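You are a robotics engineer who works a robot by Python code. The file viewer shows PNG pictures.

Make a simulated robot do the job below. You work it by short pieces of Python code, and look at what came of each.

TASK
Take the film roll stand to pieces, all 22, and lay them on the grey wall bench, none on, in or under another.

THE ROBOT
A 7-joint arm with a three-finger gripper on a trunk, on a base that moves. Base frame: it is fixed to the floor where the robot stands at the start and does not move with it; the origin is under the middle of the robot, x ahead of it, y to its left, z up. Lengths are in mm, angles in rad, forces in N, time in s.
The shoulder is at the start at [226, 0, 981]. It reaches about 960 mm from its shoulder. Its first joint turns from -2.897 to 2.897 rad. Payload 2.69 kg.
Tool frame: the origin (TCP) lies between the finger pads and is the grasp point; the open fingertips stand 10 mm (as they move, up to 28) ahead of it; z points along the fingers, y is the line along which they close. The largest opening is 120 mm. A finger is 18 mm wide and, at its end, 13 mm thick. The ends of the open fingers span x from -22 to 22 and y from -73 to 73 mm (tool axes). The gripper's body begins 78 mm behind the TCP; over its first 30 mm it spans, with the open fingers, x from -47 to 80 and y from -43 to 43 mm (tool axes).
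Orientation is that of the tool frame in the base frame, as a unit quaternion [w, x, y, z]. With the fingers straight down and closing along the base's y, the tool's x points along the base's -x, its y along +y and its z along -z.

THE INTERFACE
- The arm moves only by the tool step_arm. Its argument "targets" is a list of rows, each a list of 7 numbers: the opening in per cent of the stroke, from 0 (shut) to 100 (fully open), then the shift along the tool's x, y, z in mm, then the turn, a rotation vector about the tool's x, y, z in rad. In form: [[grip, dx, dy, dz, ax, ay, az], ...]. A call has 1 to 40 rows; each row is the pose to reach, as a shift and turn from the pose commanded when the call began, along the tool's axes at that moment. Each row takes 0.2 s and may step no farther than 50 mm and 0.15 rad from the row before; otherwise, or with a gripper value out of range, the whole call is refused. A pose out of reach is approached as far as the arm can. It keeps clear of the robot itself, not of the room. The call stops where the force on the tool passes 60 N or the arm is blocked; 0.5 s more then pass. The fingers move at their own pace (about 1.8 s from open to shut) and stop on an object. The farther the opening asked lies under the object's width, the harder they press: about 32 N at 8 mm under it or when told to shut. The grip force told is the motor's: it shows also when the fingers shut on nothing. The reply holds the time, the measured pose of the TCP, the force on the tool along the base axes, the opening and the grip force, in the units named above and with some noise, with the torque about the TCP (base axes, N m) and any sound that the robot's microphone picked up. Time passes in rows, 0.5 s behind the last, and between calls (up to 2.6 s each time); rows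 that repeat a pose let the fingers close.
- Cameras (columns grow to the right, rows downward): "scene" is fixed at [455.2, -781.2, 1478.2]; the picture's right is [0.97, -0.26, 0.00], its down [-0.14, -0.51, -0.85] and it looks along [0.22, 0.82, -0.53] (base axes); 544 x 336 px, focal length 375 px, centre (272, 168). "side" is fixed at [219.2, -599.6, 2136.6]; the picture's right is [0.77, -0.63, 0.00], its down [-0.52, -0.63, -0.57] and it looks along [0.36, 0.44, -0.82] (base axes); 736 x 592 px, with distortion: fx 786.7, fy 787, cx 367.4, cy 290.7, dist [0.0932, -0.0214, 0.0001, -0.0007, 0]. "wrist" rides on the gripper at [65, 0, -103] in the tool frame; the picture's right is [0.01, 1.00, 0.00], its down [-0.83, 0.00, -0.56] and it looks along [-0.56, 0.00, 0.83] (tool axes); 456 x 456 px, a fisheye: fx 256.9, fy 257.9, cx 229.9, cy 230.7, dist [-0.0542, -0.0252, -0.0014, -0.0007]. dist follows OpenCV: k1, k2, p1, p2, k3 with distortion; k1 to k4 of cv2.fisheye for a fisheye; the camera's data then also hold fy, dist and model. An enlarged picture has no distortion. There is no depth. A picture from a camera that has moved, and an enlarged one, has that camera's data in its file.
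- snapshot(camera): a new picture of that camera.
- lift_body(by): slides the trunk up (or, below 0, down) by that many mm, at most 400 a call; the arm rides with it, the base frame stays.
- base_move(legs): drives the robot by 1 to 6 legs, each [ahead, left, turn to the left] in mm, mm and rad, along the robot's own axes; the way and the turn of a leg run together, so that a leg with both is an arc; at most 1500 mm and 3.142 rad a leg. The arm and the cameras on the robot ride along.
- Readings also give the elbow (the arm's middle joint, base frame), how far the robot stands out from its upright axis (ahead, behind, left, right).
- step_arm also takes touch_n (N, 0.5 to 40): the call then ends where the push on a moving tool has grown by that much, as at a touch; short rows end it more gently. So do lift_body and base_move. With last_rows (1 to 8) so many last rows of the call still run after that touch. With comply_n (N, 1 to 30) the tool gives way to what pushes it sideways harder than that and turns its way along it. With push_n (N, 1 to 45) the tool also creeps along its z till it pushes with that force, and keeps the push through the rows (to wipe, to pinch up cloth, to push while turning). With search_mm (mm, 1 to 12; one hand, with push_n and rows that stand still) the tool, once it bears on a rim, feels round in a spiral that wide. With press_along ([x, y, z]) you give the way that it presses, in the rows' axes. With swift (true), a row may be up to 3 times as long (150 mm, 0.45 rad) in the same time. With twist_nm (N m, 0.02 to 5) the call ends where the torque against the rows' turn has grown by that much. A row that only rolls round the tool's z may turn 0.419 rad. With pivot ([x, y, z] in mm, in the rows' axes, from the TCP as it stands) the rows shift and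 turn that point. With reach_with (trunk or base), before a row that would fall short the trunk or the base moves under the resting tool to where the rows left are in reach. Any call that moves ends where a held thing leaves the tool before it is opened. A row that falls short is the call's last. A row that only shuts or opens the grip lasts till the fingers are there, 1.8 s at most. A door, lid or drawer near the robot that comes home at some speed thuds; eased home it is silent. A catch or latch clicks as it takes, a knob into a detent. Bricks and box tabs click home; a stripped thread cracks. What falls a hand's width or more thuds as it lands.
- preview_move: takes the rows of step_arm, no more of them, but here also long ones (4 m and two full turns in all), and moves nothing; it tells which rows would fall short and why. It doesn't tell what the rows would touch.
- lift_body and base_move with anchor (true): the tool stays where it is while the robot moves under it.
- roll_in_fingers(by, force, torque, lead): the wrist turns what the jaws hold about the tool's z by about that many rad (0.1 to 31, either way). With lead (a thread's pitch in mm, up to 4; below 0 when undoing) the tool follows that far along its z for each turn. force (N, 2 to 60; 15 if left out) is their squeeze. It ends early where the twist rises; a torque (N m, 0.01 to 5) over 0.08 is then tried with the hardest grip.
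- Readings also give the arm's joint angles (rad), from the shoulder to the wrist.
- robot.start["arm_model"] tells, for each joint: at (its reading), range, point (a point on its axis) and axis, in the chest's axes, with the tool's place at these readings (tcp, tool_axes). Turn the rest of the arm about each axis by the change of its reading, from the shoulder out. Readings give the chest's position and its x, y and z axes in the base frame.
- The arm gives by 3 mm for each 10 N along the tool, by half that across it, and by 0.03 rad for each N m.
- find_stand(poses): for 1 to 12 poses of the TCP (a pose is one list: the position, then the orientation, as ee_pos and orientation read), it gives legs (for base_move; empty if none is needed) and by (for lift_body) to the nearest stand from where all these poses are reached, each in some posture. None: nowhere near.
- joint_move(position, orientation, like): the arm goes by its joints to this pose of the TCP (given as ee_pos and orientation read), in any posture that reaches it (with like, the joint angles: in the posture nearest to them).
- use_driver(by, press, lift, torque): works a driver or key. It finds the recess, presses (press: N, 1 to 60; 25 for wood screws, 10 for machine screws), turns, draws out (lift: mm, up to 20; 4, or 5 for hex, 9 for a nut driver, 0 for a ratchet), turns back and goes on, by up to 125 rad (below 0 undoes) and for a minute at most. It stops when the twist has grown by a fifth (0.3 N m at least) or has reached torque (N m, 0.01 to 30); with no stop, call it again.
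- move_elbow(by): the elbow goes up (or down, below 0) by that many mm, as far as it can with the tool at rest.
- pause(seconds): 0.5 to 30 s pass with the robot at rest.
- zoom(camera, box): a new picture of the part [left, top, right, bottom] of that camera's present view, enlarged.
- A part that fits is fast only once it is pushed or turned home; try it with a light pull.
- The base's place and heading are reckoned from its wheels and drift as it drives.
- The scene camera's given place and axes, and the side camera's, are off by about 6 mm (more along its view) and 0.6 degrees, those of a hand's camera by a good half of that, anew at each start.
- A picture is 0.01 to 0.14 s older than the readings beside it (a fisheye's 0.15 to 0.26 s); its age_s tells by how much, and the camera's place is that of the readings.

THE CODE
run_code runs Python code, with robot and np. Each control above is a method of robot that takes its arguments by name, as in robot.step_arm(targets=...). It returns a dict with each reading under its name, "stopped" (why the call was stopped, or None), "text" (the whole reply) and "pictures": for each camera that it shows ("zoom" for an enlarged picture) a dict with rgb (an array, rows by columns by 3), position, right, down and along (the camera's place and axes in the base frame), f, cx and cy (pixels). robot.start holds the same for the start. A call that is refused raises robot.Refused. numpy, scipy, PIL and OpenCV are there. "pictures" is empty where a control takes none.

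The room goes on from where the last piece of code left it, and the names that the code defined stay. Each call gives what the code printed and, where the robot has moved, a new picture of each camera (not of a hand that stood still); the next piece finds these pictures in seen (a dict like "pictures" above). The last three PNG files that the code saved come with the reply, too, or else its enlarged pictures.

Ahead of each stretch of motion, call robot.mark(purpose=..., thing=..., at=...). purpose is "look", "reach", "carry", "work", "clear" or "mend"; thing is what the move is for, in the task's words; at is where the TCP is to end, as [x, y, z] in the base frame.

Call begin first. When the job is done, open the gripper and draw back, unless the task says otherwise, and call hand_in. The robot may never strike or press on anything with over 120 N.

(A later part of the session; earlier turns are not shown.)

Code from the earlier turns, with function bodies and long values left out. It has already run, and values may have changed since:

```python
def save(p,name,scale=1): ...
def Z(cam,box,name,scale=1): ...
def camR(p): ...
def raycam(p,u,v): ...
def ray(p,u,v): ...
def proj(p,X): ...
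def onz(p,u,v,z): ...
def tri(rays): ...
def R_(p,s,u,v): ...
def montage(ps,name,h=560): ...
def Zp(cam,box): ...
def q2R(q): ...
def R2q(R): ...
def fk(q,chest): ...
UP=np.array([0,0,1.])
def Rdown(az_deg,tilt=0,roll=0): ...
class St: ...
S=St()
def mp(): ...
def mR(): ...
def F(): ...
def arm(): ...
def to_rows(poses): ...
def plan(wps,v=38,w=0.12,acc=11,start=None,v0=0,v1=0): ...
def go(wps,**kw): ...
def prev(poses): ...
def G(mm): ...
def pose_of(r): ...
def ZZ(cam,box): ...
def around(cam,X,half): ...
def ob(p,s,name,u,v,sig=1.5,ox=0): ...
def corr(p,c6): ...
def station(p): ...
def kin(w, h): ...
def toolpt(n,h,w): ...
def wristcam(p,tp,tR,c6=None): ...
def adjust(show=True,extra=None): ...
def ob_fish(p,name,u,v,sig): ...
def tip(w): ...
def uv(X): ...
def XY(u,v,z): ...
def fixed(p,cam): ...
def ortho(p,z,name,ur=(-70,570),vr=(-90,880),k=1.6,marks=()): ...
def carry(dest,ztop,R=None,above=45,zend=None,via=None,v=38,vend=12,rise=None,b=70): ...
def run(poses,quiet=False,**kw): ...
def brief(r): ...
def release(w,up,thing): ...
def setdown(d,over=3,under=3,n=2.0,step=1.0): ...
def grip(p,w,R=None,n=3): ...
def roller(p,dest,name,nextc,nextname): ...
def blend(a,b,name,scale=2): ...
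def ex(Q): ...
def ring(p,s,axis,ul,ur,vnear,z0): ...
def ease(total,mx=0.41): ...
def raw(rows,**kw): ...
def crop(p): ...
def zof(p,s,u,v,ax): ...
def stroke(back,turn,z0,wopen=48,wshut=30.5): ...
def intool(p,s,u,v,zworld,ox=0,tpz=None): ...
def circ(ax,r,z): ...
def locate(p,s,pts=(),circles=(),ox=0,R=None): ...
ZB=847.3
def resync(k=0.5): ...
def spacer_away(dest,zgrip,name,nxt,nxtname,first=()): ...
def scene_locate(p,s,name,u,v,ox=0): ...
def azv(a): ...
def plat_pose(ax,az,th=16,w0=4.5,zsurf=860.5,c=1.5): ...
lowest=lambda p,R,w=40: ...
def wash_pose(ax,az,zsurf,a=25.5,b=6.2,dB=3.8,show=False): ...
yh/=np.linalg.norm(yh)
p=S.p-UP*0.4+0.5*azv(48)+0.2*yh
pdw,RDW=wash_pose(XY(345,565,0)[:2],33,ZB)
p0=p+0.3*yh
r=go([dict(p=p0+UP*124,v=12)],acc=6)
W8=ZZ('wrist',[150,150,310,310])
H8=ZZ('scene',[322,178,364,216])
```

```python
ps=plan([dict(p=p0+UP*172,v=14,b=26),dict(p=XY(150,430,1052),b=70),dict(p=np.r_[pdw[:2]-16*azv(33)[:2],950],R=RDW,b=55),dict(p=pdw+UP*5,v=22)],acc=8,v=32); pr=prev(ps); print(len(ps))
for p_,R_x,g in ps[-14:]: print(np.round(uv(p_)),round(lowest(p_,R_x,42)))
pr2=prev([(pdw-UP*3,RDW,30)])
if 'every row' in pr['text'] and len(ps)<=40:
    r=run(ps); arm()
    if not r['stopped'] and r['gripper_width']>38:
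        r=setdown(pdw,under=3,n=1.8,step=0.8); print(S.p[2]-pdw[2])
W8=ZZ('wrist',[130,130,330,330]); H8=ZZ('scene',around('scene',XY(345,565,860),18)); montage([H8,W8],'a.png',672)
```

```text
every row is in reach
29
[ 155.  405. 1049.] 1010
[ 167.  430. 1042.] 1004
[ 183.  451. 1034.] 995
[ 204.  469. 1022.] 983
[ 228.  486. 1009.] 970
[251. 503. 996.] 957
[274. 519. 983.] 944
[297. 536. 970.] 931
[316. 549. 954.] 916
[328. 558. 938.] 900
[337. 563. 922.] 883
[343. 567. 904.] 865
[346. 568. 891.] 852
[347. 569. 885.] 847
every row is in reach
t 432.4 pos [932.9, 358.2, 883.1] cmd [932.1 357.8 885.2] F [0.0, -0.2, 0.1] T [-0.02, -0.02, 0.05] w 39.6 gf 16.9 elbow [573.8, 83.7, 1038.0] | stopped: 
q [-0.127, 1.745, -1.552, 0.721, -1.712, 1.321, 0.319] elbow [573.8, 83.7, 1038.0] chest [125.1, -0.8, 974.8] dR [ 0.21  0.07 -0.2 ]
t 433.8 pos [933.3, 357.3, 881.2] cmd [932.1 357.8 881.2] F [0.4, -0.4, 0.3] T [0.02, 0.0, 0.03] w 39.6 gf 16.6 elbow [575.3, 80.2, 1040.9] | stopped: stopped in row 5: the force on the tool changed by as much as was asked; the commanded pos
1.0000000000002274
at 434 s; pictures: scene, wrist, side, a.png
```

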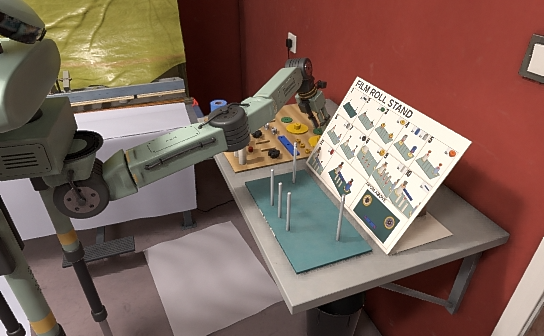

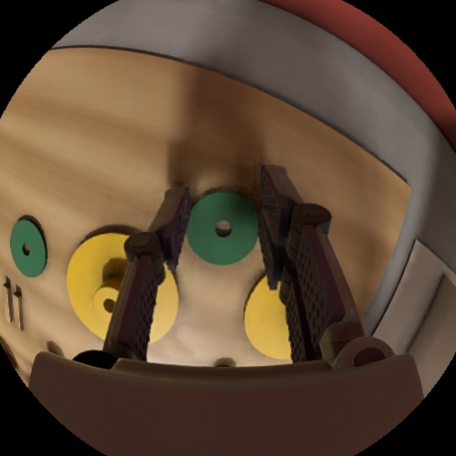

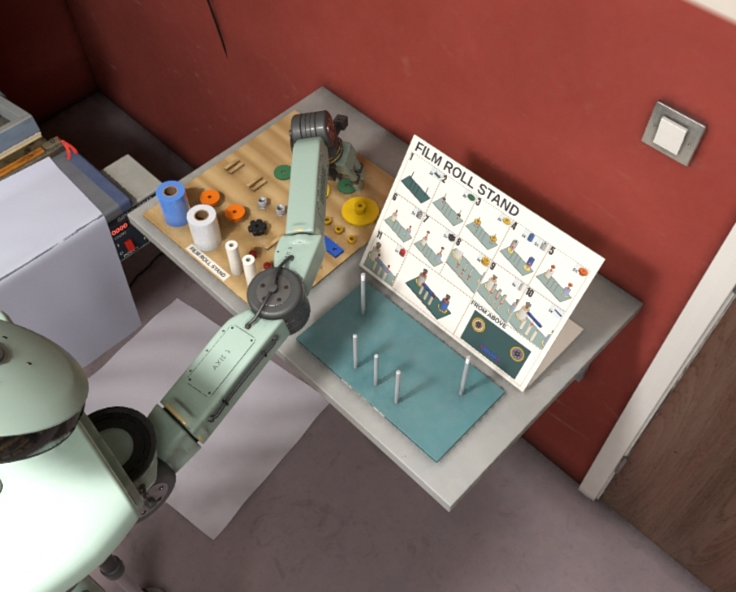

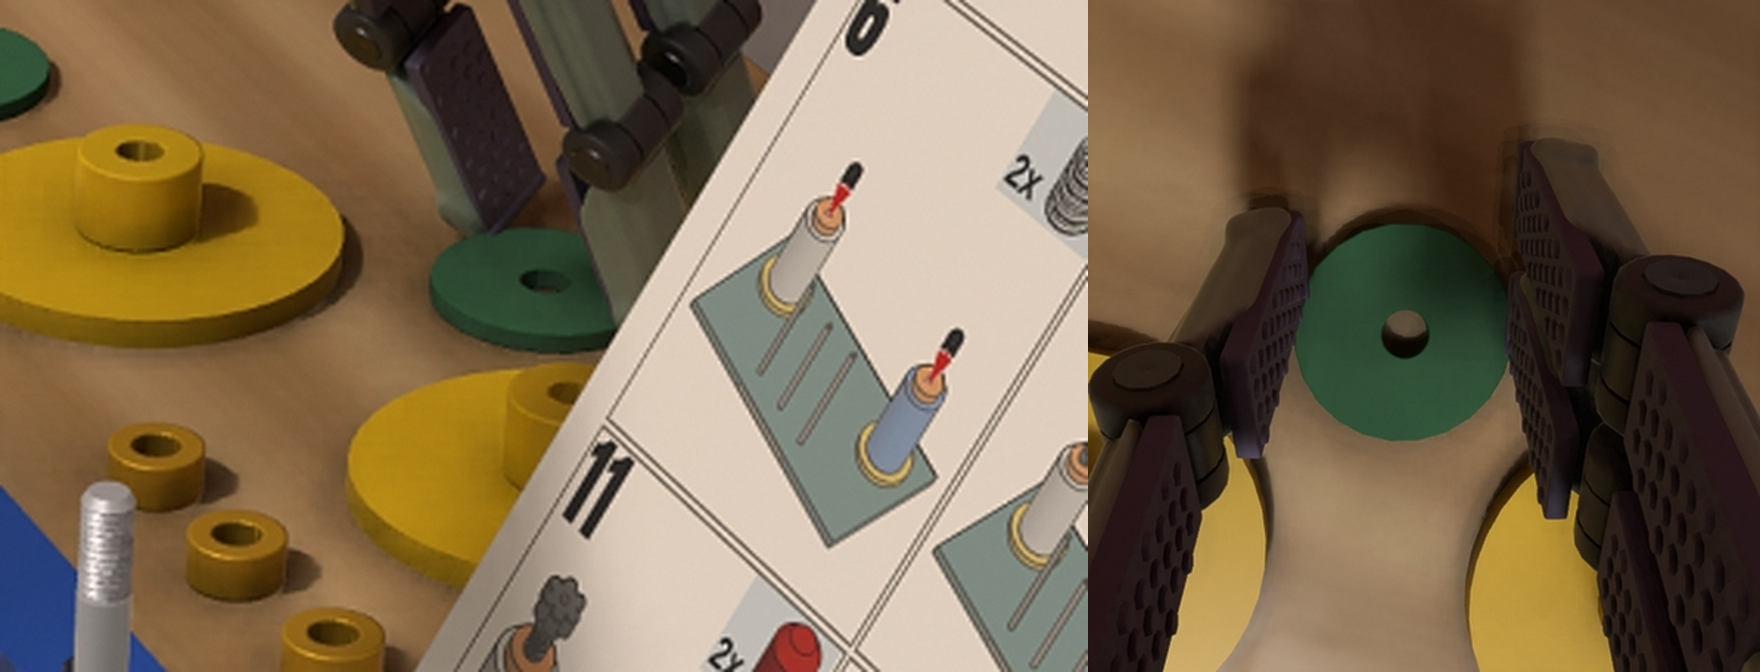

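```python
import inspect
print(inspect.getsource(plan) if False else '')
print(S.p, S.g, uv(S.p))
print(S.R)
wps=[dict(p=S.p+UP*70-18*azv(33),R=S.R,g=G(50),b=50),dict(p=XY(60,450,1080),R=S.R,g=100)]
P=plan(wps)
for q in P: print(np.round(q[0],1),np.round(uv(q[0]),0),round(q[2],1))
print(prev(P))
```

```text
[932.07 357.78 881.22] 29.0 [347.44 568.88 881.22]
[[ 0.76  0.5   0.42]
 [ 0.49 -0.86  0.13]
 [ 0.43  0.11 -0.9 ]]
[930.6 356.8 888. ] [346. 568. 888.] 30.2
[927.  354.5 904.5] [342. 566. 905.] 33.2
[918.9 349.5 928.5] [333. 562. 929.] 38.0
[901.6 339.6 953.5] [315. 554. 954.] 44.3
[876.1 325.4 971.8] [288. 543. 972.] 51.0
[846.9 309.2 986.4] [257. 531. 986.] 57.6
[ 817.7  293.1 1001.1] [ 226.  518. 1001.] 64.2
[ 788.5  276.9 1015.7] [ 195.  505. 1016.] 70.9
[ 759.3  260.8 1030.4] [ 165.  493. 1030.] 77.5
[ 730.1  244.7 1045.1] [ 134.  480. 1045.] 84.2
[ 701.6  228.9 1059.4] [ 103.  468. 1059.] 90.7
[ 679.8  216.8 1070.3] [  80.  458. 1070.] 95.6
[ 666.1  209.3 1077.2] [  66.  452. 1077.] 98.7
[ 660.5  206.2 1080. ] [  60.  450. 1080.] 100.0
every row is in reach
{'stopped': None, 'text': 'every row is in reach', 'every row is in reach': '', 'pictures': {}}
at 434 s; pictures: scene, wrist, side
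```

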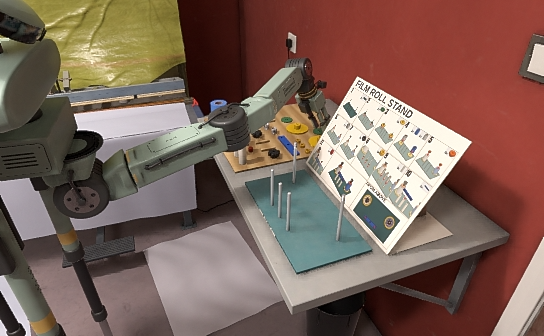

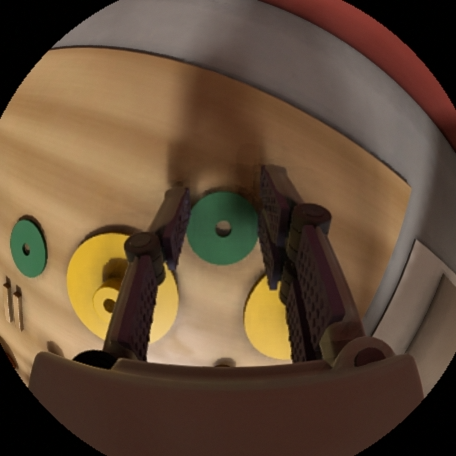

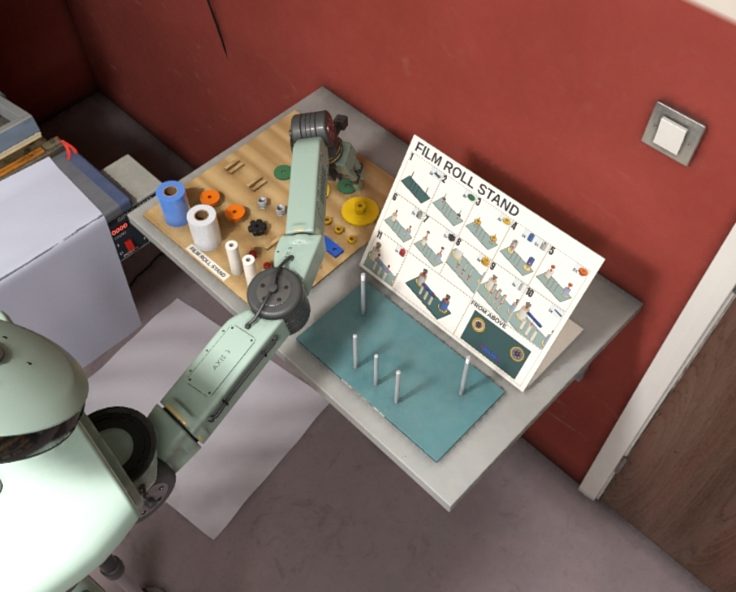

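```python
end=XY(60,450,1080)
robot.mark(purpose='clear',thing='right green washer',at=[float(x) for x in end])
r=run([(S.p+UP*.3,S.R,G(50))])
print(r['text'] if isinstance(r,dict) else r)
wps=[dict(p=S.p+UP*70-18*azv(33),R=S.R,g=G(50),b=50),dict(p=end,R=S.R,g=100)]
P=plan(wps)
for q in P: print(np.round(uv(q[0]),0),round(q[2],1))
r=run(P)
print(r['text'] if isinstance(r,dict) else r)
```

```text
t 434.4 pos [933.3, 357.3, 881.2] cmd [932.1 357.8 881.5] F [0.5, 0.0, 0.4] T [0.02, -0.01, -0.02] w 50.8 gf 0.1 elbow [575.3, 80.2, 1040.9] | stopped: 
clock: 434.4
ee_pos: [933.3, 357.3, 881.2]
orientation: [-0.008, 0.937, 0.266, 0.228]
wrist_force: [0.5, 0.0, 0.4]
torque: [0.02, -0.01, -0.02]
gripper_width: 50.8
gripper_force: 0.1
joint angles: [-0.126, 1.744, -1.553, 0.723, -1.712, 1.321, 0.319]
elbow: [575.3, 80.2, 1040.9]
joints allow a turn about the tool's z of: [2.618, -3.316]
trunk travel left (down, up): [-553.0, 60.0]
robot x, y, heading: [0.1, -1.0, -0.0]
stands out: [980.0, 306.0, 398.0, 306.0]
chest position: [125.1, -0.8, 974.8]
chest axes: [[1.0, 0.0, 0.0], [0.0, 1.0, 0.0], [0.0, 0.0, 1.0]]
[346. 568. 888.] 41.7
[342. 566. 905.] 41.7
[333. 562. 929.] 41.7
[315. 554. 954.] 44.3
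[288. 543. 972.] 51.0
[257. 531. 987.] 57.6
[ 226.  518. 1001.] 64.2
[ 195.  505. 1016.] 70.9
[ 165.  493. 1031.] 77.5
[ 134.  480. 1045.] 84.2
[ 103.  468. 1059.] 90.7
[  80.  458. 1070.] 95.6
[  66.  452. 1077.] 98.7
[  60.  450. 1080.] 100.0
t 437.6 pos [660.3, 206.3, 1079.8] cmd [ 660.5  206.2 1080. ] F [-0.7, 0.2, -0.1] T [0.03, -0.01, 0.02] w 120.4 gf 0.0 elbow [509.3, -149.4, 1143.0] | stopped: 
clock: 437.6
ee_pos: [660.3, 206.3, 1079.8]
orientation: [-0.005, 0.936, 0.266, 0.229]
wrist_force: [-0.7, 0.2, -0.1]
torque: [0.03, -0.01, 0.02]
gripper_width: 120.4
gripper_force: 0.0
joint angles: [0.585, 1.998, -1.004, 1.848, -1.401, 1.744, 0.836]
elbow: [509.3, -149.4, 1143.0]
joints allow a turn about the tool's z of: [2.094, -3.84]
trunk travel left (down, up): [-553.0, 60.0]
robot x, y, heading: [0.1, -1.0, -0.0]
stands out: [717.0, 306.0, 306.0, 306.0]
chest position: [125.1, -0.8, 974.9]
chest axes: [[1.0, 0.0, 0.0], [0.0, 1.0, 0.0], [0.0, 0.0, 1.0]]
at 438 s; pictures: scene, wrist, side
```

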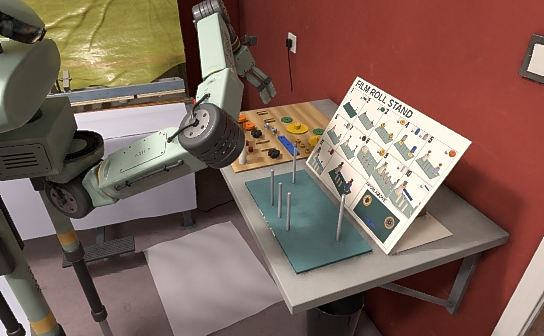

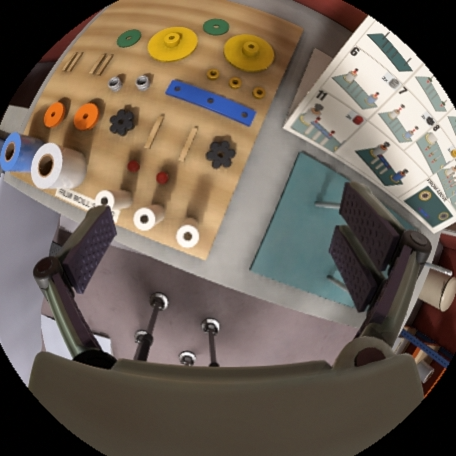

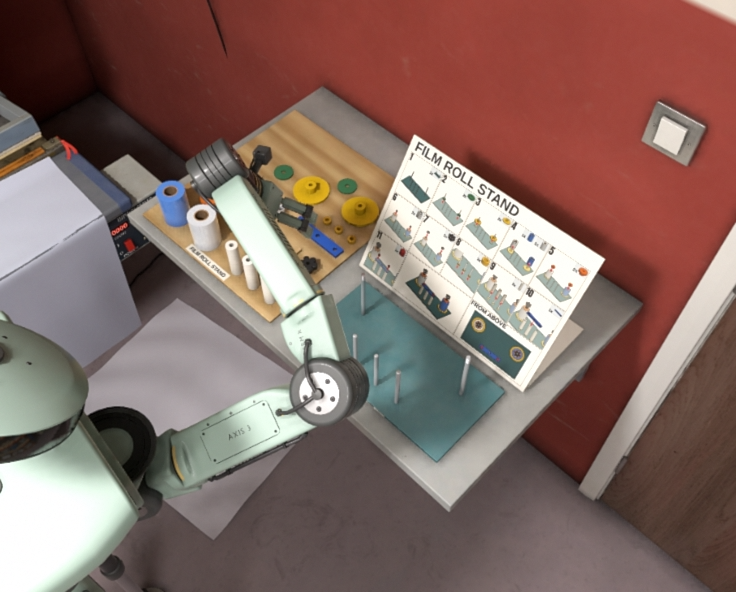

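```python
from PIL import Image
a=robot.zoom(camera='wrist',box=[0,0,300,280])['pictures']['zoom']
b=robot.zoom(camera='side',box=[280,250,530,480])['pictures']['zoom']
c=robot.zoom(camera='side',box=[130,100,420,330])['pictures']['zoom']
for n,p in (('fa.png',a),('fb.png',b),('fc.png',c)):
    im=Image.fromarray(np.asarray(p['rgb']).astype('uint8')); print(im.size)
    s=1000/im.size[0]
    im.resize((1000,int(im.size[1]*s)),Image.LANCZOS).save(n)
```

```text
(456, 456)
(736, 589)
(736, 589)
at 438 s; pictures: fa.png, fb.png, fc.png
```

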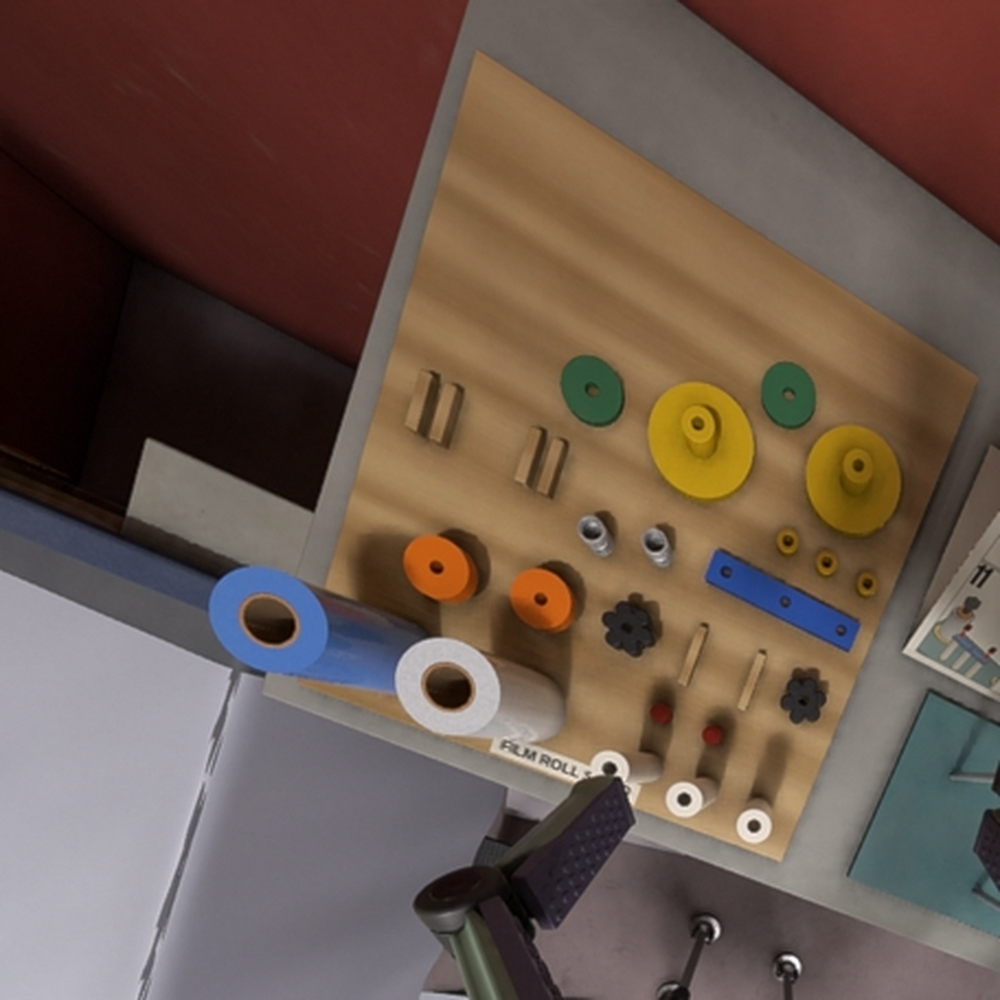

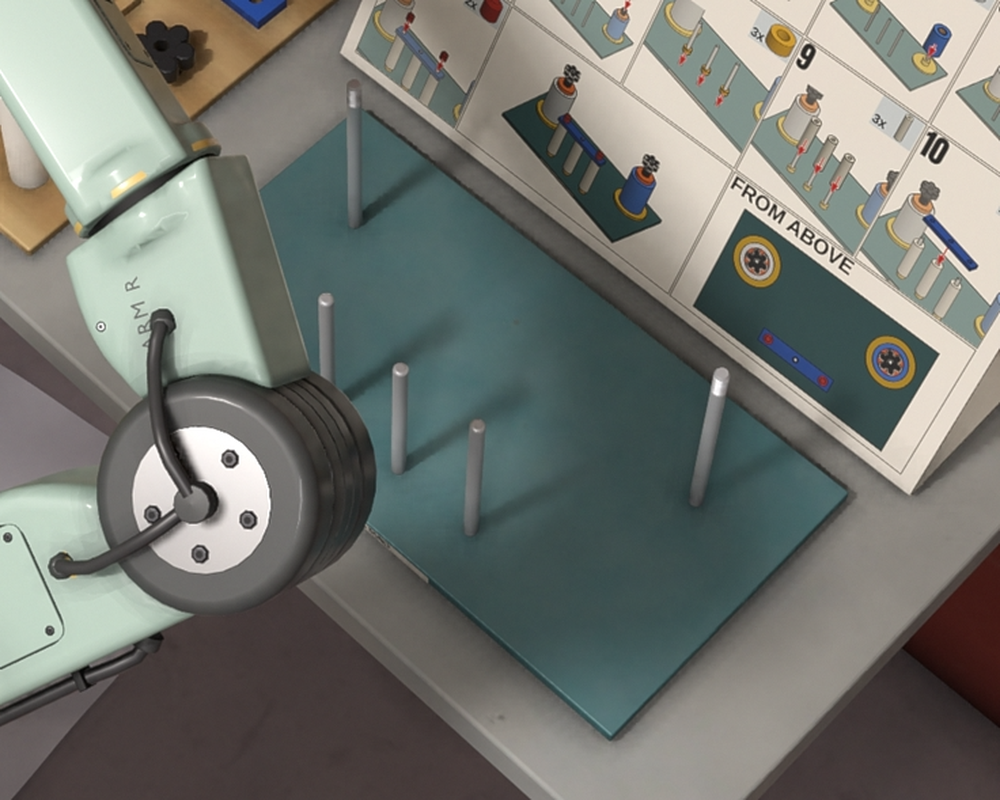

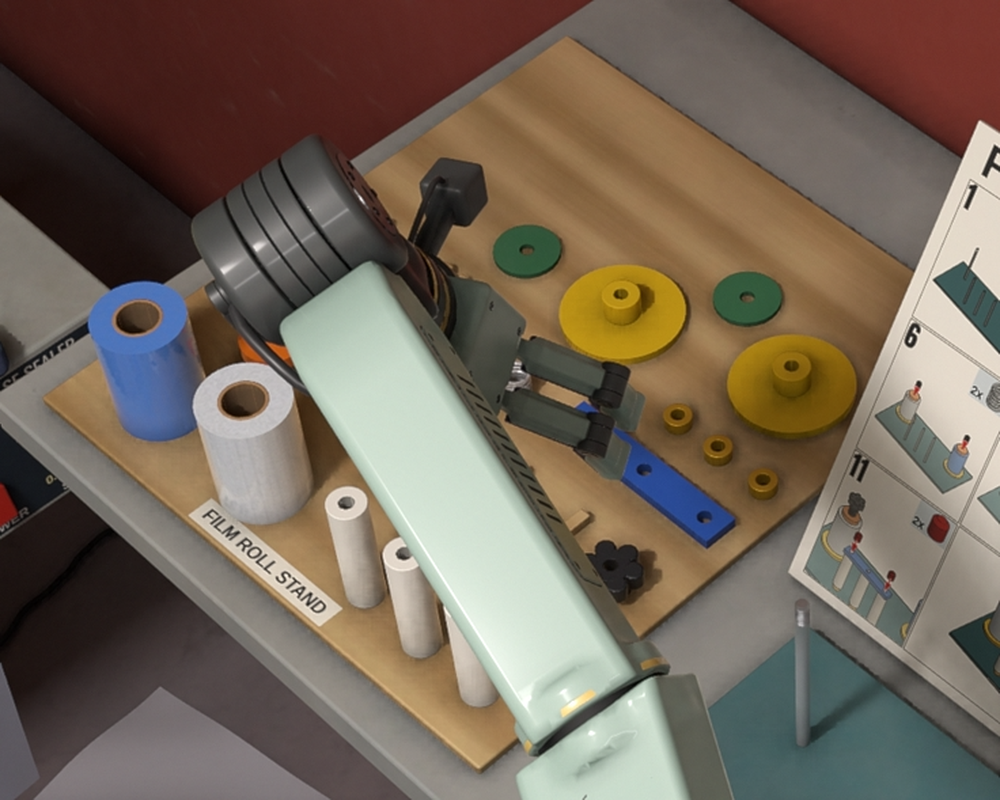

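```python
a=robot.zoom(camera='side',box=[375,130,505,260])['pictures']['zoom']
b=robot.zoom(camera='side',box=[470,180,610,320])['pictures']['zoom']
c=robot.zoom(camera='scene',box=[300,70,480,260])['pictures']['zoom']
for n,p in (('ga.png',a),('gb.png',b),('gc.png',c)):
    im=Image.fromarray(np.asarray(p['rgb']).astype('uint8')); print(im.size)
    s=1200/im.size[0]
    im.resize((1200,int(im.size[1]*s)),Image.LANCZOS).save(n)
```

```text
(736, 589)
(736, 589)
(544, 336)
at 438 s; pictures: ga.png, gb.png, gc.png
```

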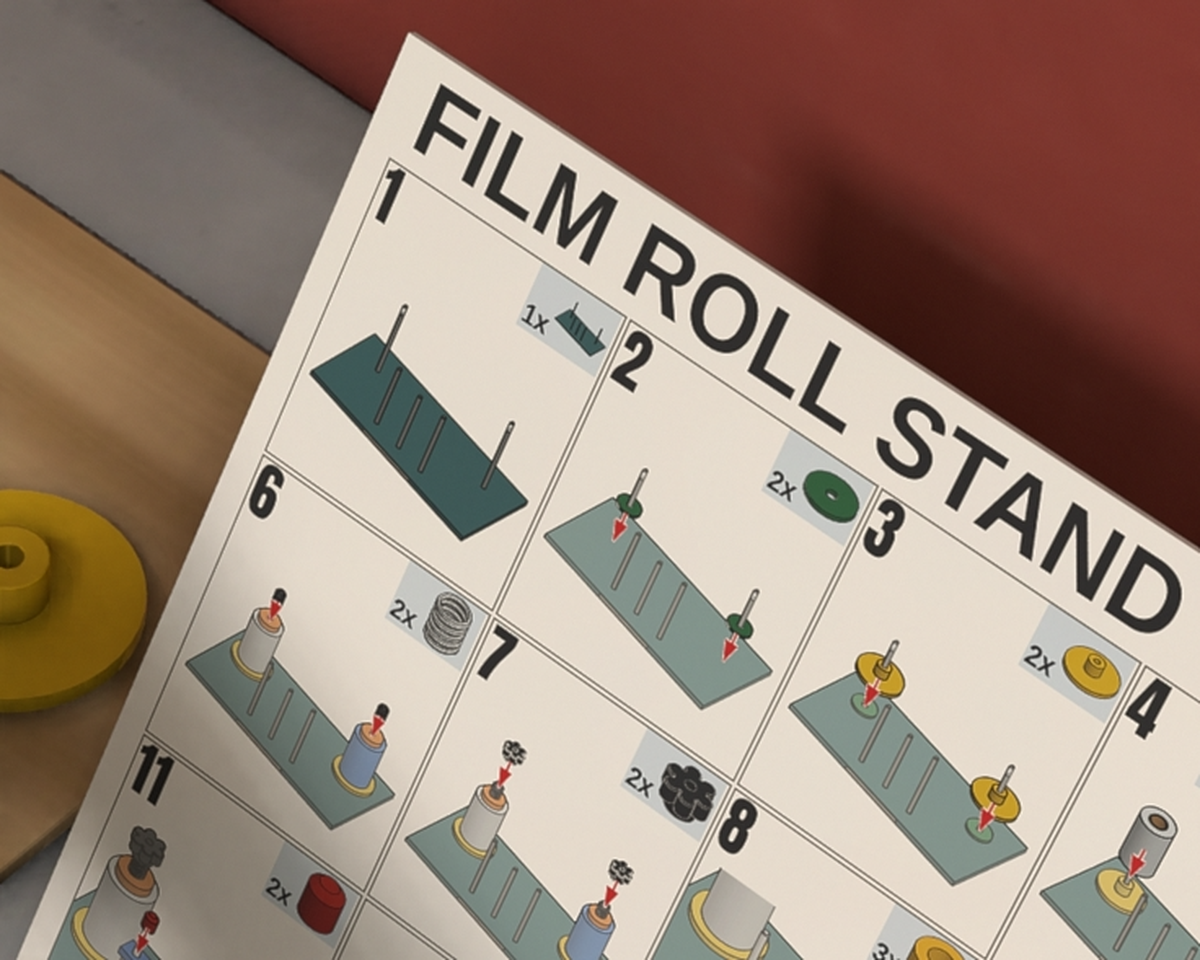

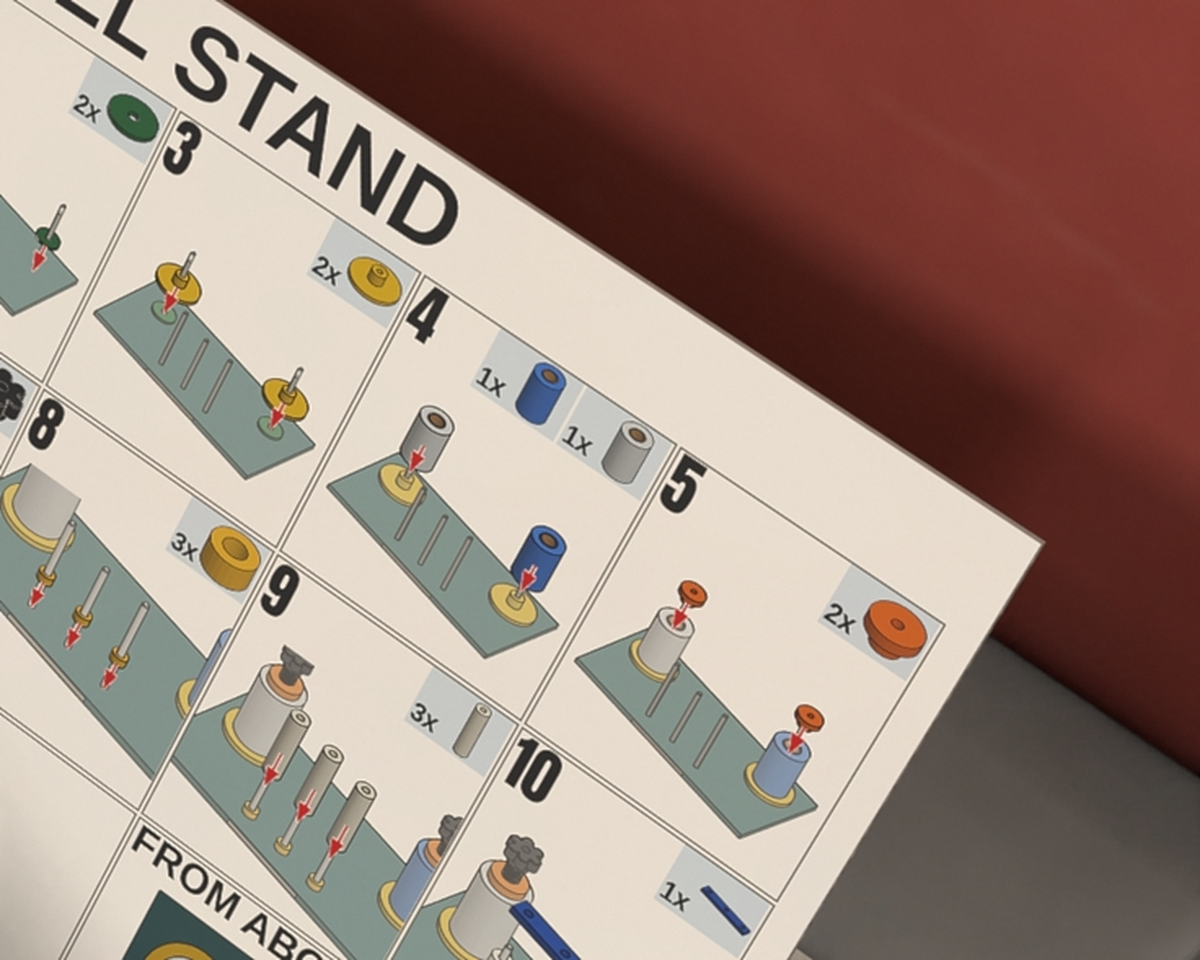

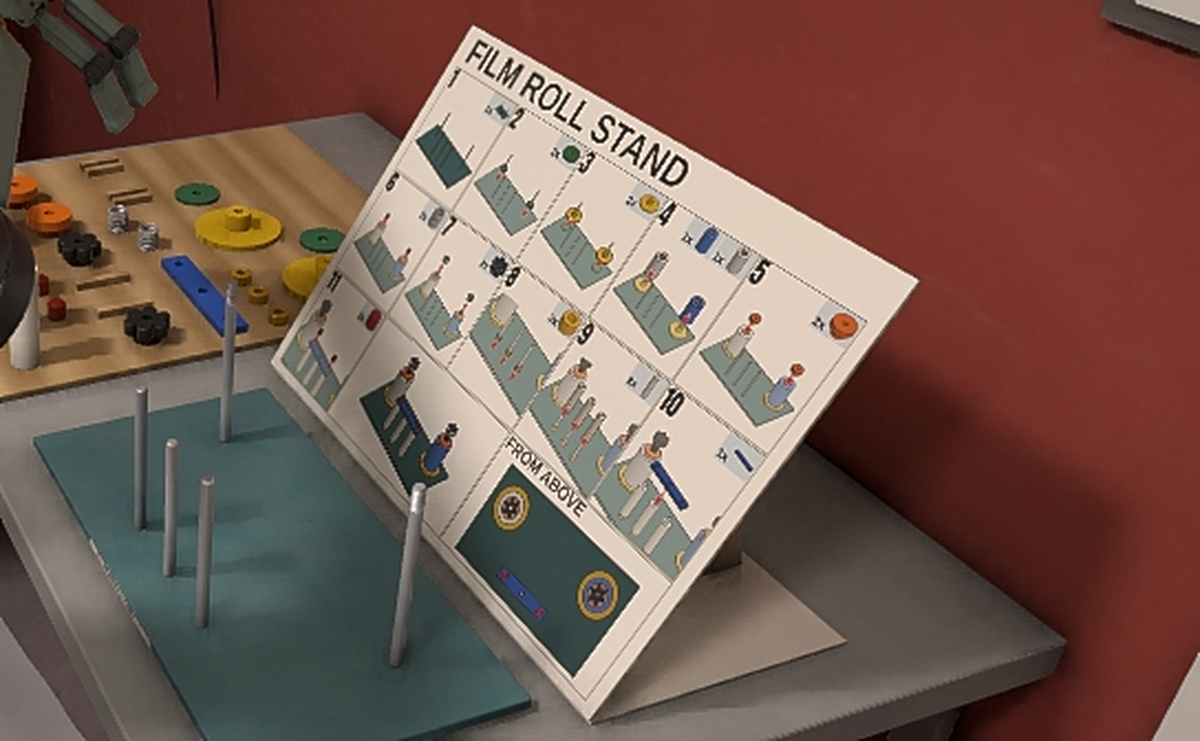

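Request:
hand_in()

```text
Handed in.
```

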